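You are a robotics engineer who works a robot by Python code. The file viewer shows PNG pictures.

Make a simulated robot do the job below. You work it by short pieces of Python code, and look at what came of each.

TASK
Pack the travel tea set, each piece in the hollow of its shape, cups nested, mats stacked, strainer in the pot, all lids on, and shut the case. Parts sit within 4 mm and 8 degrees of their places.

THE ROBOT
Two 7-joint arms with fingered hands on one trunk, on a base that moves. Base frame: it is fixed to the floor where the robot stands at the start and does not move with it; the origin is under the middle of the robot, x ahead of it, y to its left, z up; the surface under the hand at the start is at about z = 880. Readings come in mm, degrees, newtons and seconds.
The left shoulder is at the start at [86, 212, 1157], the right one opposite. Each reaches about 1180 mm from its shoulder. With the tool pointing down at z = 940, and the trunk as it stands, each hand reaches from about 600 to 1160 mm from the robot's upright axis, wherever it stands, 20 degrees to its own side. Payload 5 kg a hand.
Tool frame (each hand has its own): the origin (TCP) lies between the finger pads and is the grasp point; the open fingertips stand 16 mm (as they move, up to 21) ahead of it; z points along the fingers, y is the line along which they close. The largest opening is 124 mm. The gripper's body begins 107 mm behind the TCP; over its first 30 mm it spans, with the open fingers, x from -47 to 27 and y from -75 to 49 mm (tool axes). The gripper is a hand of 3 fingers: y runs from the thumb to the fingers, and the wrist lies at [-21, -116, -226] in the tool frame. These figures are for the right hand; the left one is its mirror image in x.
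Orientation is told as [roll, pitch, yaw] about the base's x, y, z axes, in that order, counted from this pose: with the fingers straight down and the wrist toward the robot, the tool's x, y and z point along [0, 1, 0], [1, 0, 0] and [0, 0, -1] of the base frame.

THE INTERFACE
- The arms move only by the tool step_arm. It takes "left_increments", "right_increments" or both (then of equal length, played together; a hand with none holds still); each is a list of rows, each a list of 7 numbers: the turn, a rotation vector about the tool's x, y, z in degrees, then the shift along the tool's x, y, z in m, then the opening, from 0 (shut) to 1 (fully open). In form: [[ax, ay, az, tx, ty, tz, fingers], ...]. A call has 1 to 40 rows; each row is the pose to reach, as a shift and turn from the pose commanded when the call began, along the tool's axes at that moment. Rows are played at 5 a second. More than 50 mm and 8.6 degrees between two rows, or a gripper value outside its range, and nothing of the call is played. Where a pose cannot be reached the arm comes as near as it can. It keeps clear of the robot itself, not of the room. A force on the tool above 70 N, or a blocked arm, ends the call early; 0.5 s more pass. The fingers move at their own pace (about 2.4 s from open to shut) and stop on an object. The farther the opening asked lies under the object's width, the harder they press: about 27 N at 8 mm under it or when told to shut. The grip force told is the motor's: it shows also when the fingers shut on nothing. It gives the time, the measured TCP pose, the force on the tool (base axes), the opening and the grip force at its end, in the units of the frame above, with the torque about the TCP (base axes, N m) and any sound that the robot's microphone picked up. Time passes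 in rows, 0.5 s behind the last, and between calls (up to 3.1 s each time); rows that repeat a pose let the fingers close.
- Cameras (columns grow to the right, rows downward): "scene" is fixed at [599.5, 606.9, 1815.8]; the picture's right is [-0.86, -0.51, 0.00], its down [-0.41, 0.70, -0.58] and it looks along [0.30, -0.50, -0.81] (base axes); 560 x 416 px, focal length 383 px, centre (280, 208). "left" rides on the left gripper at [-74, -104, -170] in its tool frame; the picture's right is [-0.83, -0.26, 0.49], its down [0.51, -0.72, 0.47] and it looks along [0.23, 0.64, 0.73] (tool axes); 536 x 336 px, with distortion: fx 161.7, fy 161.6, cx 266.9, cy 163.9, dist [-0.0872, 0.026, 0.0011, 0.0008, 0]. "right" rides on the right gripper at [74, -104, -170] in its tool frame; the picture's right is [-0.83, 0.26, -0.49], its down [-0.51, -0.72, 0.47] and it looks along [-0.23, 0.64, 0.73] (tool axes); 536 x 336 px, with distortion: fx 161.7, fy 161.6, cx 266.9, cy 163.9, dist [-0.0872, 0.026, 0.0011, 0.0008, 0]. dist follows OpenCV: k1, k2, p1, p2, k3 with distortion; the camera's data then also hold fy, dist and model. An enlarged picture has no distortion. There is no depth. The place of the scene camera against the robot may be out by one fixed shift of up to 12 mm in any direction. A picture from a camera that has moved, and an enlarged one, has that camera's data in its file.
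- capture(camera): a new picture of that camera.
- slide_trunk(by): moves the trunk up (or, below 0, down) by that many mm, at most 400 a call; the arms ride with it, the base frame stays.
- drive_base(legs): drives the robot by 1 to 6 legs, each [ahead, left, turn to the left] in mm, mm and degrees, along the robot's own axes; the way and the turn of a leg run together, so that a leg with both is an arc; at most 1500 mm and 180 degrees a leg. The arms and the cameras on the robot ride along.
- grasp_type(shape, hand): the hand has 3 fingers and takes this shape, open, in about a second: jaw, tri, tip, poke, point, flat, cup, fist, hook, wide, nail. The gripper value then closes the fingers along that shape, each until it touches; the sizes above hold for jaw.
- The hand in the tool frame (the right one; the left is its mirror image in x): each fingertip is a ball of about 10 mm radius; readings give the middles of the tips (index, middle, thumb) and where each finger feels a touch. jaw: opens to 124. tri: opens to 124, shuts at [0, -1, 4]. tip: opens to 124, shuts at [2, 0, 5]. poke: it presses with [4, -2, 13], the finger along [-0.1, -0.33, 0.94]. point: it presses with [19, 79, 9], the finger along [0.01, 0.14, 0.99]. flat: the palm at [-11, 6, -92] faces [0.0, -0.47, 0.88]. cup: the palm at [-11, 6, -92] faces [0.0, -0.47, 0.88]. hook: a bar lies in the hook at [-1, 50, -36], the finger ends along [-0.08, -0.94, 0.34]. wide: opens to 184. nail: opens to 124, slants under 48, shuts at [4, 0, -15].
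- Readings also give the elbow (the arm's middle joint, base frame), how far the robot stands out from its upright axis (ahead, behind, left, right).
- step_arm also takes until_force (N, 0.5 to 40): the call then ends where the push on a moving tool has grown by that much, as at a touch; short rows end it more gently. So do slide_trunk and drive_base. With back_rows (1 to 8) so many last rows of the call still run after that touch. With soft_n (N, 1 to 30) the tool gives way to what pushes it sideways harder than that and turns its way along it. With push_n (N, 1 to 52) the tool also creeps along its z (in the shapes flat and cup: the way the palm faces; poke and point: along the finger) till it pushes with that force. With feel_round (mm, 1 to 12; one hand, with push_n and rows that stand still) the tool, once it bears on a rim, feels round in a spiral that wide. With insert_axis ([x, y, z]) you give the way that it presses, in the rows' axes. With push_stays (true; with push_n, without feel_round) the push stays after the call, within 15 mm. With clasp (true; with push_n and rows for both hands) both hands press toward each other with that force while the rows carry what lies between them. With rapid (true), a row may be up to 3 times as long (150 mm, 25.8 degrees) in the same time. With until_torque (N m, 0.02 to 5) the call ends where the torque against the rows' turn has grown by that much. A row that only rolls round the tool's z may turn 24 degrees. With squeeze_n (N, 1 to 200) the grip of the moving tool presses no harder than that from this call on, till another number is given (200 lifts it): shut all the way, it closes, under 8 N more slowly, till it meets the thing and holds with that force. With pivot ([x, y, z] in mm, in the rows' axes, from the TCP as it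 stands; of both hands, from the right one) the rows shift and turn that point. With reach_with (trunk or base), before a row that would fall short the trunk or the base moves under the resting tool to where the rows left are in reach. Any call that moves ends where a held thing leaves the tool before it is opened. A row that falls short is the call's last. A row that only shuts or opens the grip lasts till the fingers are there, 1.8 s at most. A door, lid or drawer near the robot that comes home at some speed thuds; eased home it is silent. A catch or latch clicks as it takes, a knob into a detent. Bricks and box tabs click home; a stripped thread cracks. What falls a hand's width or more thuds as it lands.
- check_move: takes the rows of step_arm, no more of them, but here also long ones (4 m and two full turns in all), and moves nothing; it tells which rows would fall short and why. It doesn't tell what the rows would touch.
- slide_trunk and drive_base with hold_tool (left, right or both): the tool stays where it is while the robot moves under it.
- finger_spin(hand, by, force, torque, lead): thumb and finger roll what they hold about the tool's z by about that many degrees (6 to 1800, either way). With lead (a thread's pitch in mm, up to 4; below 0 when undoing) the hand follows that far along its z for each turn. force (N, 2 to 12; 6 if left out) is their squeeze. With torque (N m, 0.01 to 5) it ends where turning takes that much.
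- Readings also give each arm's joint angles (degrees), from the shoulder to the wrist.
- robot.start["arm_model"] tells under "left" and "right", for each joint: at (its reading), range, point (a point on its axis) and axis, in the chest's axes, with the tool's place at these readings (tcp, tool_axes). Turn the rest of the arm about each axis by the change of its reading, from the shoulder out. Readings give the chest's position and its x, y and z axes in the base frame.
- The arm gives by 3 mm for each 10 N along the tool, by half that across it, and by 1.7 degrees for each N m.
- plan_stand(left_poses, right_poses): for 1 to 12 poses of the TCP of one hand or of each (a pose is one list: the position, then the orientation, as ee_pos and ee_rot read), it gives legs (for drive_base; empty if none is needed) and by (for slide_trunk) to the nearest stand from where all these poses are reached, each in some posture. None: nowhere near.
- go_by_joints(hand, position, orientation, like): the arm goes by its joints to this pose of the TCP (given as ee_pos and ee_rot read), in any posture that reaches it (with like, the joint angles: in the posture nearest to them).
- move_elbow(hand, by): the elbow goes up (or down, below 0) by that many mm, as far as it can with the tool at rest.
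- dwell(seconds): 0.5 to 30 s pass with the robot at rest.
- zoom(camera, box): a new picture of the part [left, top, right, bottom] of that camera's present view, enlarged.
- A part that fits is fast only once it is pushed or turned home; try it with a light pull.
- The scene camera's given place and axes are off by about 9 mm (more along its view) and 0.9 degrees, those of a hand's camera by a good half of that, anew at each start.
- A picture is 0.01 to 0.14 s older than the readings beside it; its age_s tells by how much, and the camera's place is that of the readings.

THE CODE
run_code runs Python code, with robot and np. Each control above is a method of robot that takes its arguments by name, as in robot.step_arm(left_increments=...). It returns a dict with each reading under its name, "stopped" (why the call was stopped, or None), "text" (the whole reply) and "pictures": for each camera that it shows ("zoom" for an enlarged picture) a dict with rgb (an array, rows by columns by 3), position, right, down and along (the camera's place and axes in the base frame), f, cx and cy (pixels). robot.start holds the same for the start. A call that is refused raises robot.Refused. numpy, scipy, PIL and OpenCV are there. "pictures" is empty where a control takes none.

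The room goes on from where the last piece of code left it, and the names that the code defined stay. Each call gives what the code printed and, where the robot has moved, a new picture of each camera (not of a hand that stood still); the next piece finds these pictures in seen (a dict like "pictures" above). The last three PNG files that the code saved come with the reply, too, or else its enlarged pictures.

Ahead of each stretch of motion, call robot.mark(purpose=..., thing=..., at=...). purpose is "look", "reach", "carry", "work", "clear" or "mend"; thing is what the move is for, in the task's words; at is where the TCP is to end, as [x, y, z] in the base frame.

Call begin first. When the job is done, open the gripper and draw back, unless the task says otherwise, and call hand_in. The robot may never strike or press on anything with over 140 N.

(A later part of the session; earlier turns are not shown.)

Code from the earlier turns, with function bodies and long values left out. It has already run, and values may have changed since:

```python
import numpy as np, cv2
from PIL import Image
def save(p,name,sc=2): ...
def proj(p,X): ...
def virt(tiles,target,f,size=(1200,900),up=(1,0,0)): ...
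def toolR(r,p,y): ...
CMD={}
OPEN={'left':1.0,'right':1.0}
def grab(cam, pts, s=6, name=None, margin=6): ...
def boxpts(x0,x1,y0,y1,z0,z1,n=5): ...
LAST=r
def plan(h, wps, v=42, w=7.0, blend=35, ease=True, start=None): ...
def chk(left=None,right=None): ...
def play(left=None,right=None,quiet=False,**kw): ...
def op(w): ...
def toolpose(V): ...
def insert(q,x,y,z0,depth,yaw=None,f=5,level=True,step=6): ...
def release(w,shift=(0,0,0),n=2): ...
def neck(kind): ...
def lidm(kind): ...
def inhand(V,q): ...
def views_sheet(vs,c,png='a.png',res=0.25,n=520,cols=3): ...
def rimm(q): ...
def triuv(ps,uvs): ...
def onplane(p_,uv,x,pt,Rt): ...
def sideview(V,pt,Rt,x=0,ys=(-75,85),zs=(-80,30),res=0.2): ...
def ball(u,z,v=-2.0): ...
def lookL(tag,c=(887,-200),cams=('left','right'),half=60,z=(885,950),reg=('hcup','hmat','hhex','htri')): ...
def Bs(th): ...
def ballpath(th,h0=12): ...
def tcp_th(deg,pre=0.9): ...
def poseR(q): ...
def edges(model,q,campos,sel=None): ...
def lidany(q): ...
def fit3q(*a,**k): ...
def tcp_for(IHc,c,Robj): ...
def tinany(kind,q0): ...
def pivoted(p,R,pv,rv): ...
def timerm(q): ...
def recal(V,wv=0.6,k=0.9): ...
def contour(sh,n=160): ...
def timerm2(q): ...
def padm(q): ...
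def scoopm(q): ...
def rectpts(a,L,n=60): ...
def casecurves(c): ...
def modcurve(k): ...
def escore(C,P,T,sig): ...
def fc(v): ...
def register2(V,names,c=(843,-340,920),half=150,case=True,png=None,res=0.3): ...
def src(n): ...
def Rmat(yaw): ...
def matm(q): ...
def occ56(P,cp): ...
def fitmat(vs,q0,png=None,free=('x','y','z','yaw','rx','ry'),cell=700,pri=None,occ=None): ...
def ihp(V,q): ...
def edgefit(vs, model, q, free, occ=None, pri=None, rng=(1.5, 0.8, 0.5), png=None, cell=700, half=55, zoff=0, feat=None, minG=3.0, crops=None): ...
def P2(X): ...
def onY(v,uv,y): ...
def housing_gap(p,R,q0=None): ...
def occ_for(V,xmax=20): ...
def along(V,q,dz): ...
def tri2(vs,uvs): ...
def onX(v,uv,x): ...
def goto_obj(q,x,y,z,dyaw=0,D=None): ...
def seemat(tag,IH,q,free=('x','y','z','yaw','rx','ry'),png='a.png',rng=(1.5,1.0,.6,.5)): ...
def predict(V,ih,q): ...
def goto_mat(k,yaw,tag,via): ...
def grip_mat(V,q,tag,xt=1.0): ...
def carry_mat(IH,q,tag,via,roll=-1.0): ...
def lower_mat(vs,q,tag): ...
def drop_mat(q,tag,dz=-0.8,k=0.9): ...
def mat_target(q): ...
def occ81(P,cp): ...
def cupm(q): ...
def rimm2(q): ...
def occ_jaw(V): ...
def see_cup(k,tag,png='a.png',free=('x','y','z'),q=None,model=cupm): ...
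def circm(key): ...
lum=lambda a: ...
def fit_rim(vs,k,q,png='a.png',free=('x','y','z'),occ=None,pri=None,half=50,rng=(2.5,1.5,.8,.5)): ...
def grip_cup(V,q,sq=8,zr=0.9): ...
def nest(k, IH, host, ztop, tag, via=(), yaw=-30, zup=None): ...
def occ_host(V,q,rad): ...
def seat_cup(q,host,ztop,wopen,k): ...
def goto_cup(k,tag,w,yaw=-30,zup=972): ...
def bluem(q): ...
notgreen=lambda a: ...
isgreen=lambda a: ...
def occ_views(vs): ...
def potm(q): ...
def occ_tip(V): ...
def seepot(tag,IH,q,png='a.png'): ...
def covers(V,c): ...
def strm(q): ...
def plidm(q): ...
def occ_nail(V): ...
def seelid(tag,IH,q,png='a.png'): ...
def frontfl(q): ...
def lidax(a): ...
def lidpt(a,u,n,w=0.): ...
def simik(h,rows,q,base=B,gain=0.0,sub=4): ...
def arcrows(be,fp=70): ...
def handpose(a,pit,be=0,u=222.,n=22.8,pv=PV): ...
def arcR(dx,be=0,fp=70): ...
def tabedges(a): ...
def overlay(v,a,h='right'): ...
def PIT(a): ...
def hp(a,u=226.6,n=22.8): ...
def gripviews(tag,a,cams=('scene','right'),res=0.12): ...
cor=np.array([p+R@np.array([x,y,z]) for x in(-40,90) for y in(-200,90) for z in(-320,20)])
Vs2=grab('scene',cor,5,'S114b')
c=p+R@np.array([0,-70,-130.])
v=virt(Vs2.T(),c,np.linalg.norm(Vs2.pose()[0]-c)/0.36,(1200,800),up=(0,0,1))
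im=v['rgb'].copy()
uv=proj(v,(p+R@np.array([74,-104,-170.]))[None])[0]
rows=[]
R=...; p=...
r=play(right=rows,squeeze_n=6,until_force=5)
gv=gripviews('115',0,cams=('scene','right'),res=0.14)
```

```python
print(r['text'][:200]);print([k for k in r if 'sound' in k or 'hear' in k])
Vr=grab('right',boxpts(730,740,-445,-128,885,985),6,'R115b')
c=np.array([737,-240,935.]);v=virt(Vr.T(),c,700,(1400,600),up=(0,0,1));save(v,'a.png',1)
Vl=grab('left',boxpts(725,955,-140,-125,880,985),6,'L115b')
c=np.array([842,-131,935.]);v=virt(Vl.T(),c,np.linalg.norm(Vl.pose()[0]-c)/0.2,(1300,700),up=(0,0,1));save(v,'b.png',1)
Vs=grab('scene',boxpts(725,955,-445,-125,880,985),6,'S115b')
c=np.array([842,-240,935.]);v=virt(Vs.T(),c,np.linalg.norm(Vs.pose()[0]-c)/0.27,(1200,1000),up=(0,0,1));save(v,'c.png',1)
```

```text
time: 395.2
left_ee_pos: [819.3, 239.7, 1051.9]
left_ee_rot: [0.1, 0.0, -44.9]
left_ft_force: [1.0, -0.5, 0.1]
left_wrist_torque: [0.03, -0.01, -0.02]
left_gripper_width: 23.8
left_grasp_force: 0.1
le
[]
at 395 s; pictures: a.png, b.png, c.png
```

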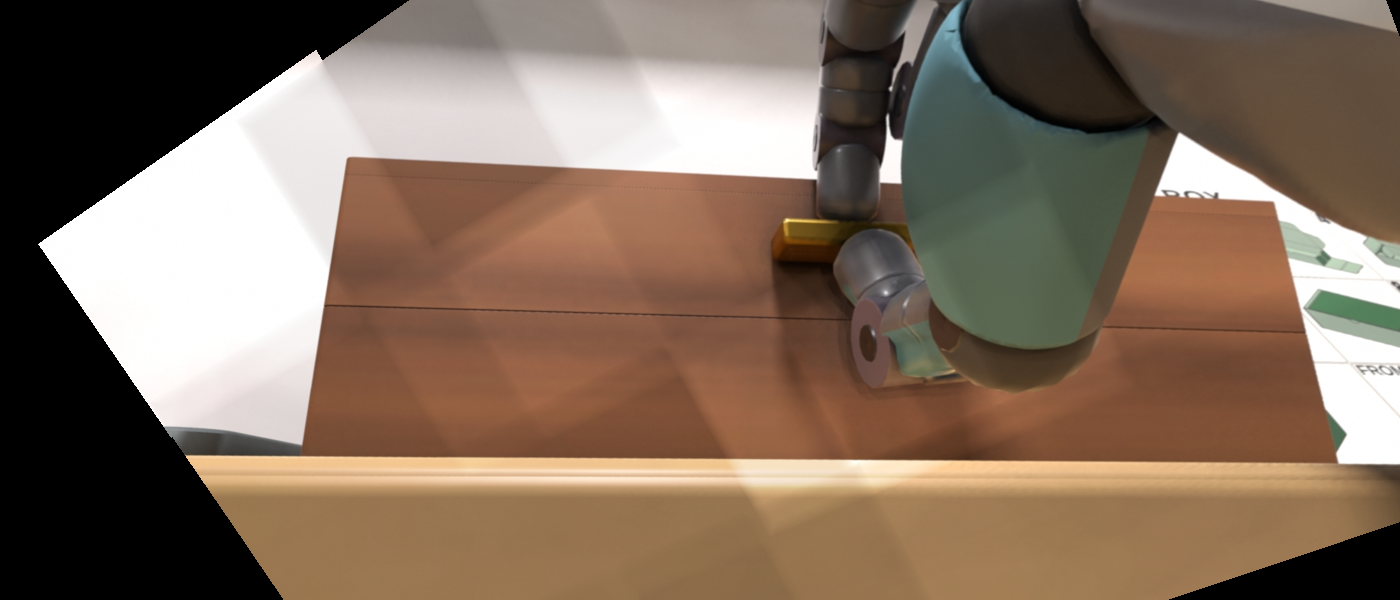

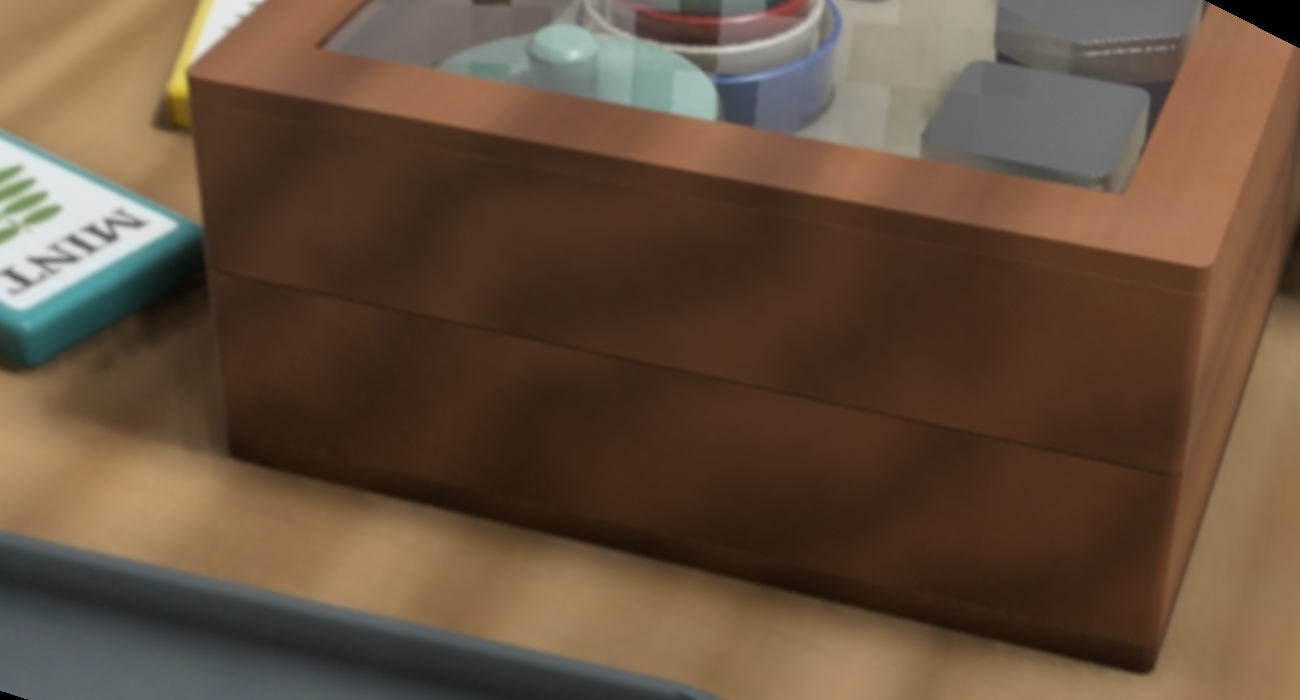

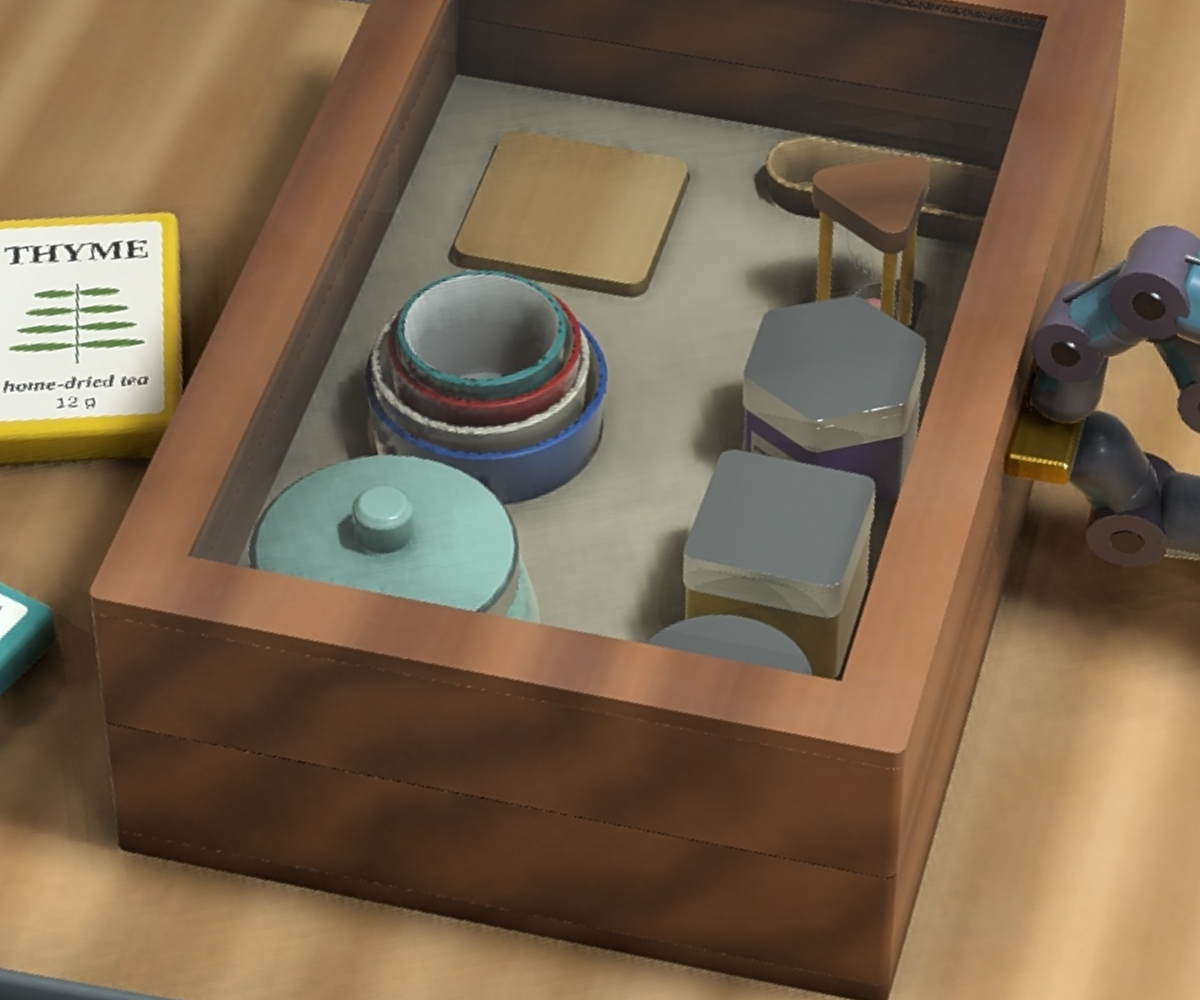

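```python
p0,R0=CMD['right']
rows=[(p0+[0,0,1.0],R0,op(15)),(p0+[-1,0,2.5],R0,op(20)),(p0+[-5,0,3.5],R0,op(22)),(p0+[-15,0,4.5],R0,op(22))]
end=np.array([670,-380,1075.]);Re=toolR(0,-62,0)
OPEN['right']=op(22)
more=plan('right',[(p0+[-45,-5,22],toolR(0,-76,0.5),op(30)),(end,Re,1.0)],v=26,w=4,start=(rows[-1][0],R0))
OPEN['right']=0.0
rows+=more;rows+=[rows[-1]]*2
rowsL=[(CMD['left'][0],CMD['left'][1],float(o)) for o in np.minimum(1,np.linspace(OPEN['left']+0.1,1.6,len(rows)))]
t=chk(left=rowsL,right=rows)
if 'short' not in t:
    robot.mark(purpose='clear',thing='case lid',at=[float(x) for x in end])
    r=play(left=rowsL,right=rows,squeeze_n=200)
```

```text
every row is in reach
left fingertips at the last pose, as now bent (base frame): [[831.0, 220.0, 1064.0], [824.0, 252.0, 1107.0], [800.0, 253.0, 1066.0]]
right fingertips at the last pose, as now bent (base frame): [[663.0, -375.0, 1093.0], [606.0, -394.0, 1107.0], [649.0, -378.0, 1072.0]]
t 398.6 stopped: None
  ee_pos [819.8, 239.6, 1051.7];  ee_rot [0.1, 0.0, -44.9];  ft_force [-0.1, 0.2, -0.2];  wrist_torque [-0.02, 0.01, 0.01];  gripper_width 111.1;  grasp_force 0.1;  fingertips [[-0.6, 69.7, 2.8], [12.8, -5.1, -56.4], [-0.4, -72.8, 2.5]];  touch None;  joint angles [83.1, 69.1, -65.8, 101.5, 92.2, -57.2, -17.4];  elbow [353.1, 527.9, 1257.9];
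  cmd [ 820.  240. 1050.] [  0.   0. -45.] meas-cmd [-0.2 -0.4  1.7]
t 398.6 stopped: None
  ee_pos [669.4, -379.9, 1075.7];  ee_rot [0.4, -62.1, -0.4];  ft_force [0.0, 0.5, -0.2];  wrist_torque [-0.01, 0.03, 0.0];  gripper_width 89.6;  grasp_force 0.0;  fingertips [[-1.2, 53.7, 5.2], [-13.1, -4.2, -57.5], [0.9, -54.9, 3.2]];  touch None;  joint angles [20.1, 72.2, -43.1, 142.9, -56.6, -65.1, 102.8];  elbow [197.5, -777.1, 1161.2];
  cmd [ 670. -380. 1075.] [  0. -62.   0.] meas-cmd [-0.6  0.1  0.7]
at 399 s; pictures: scene, right, left
```

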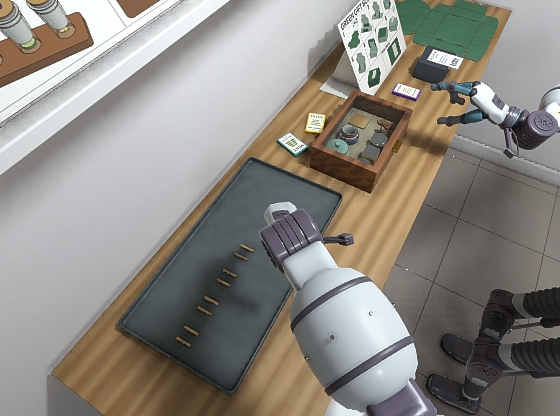

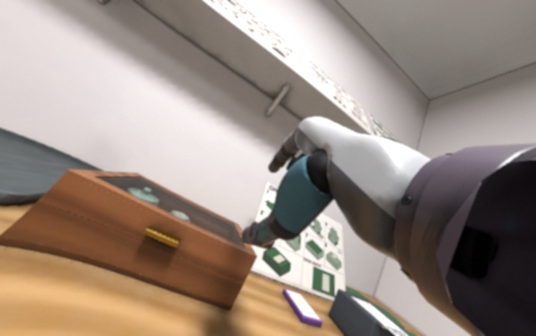

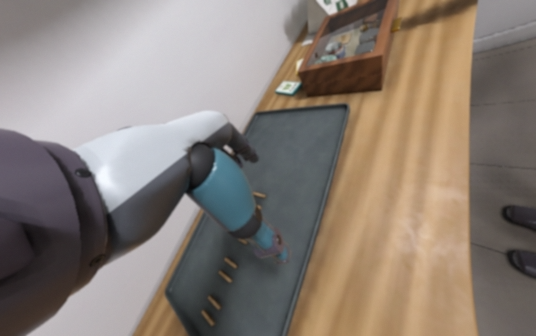

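```python
Vr=grab('right',boxpts(720,950,-445,-128,880,985),6,'R116')
c=np.array([760,-270,935.]);v=virt(Vr.T(),c,900,(1400,600),up=(0,0,1));save(v,'a.png',1)
Vs=grab('scene',boxpts(715,955,-445,-125,880,985),6,'S116')
c=np.array([842,-270,935.]);v=virt(Vs.T(),c,np.linalg.norm(Vs.pose()[0]-c)/0.3,(1100,1000),up=(0,0,1));save(v,'b.png',1)
s0=robot.start['pictures']['scene']['rgb'];s1=robot.capture(camera='scene')['pictures']['scene']['rgb']
save(np.hstack([s0,s1]),'c.png',1.6)
```

```text
at 405 s; pictures: a.png, b.png, c.png
```

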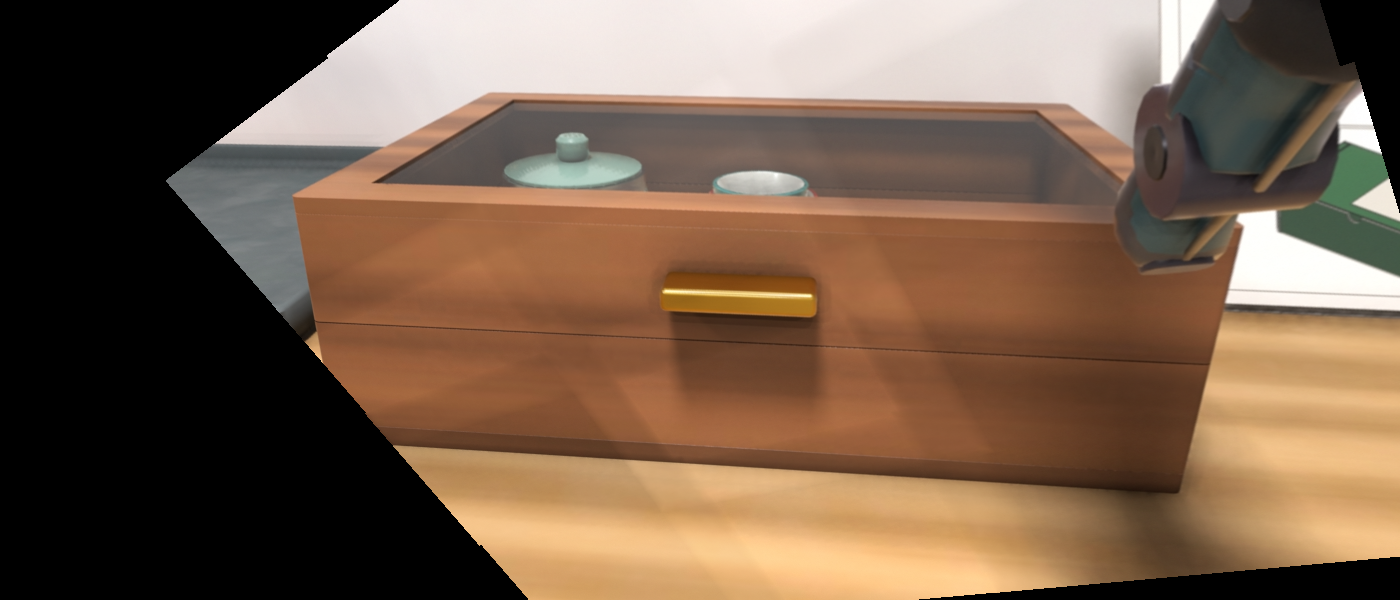

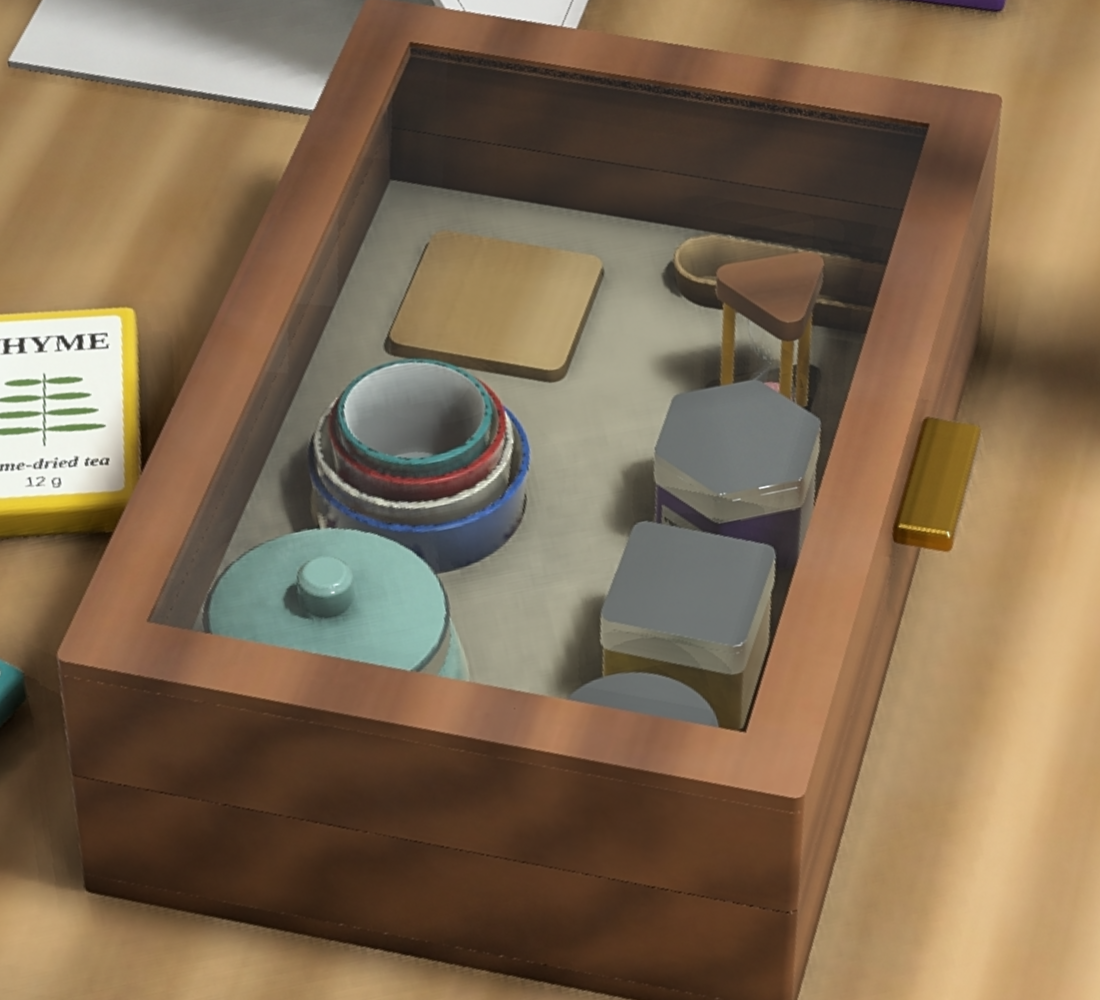

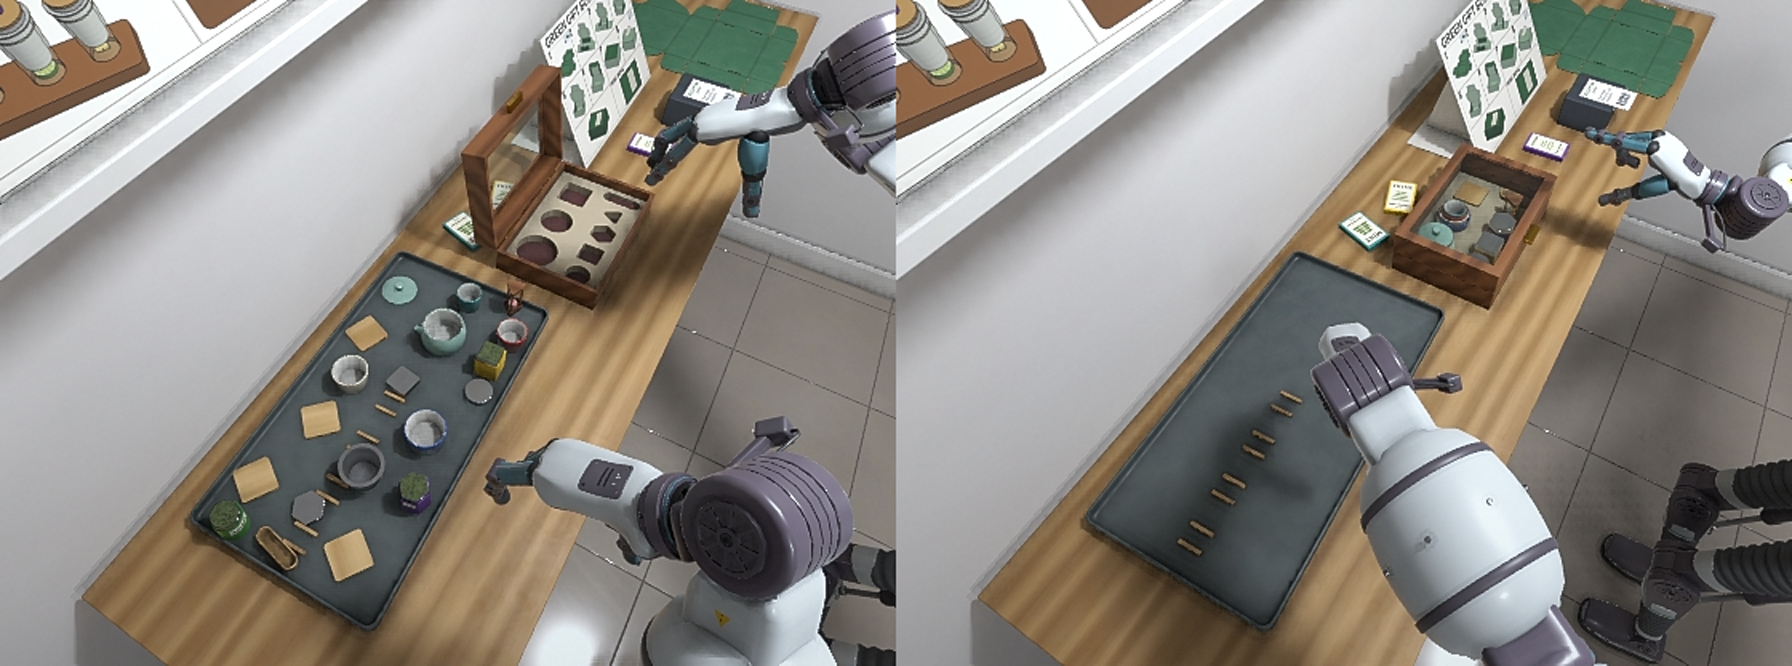

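Request:
hand_in()

```text
Handed in.
```

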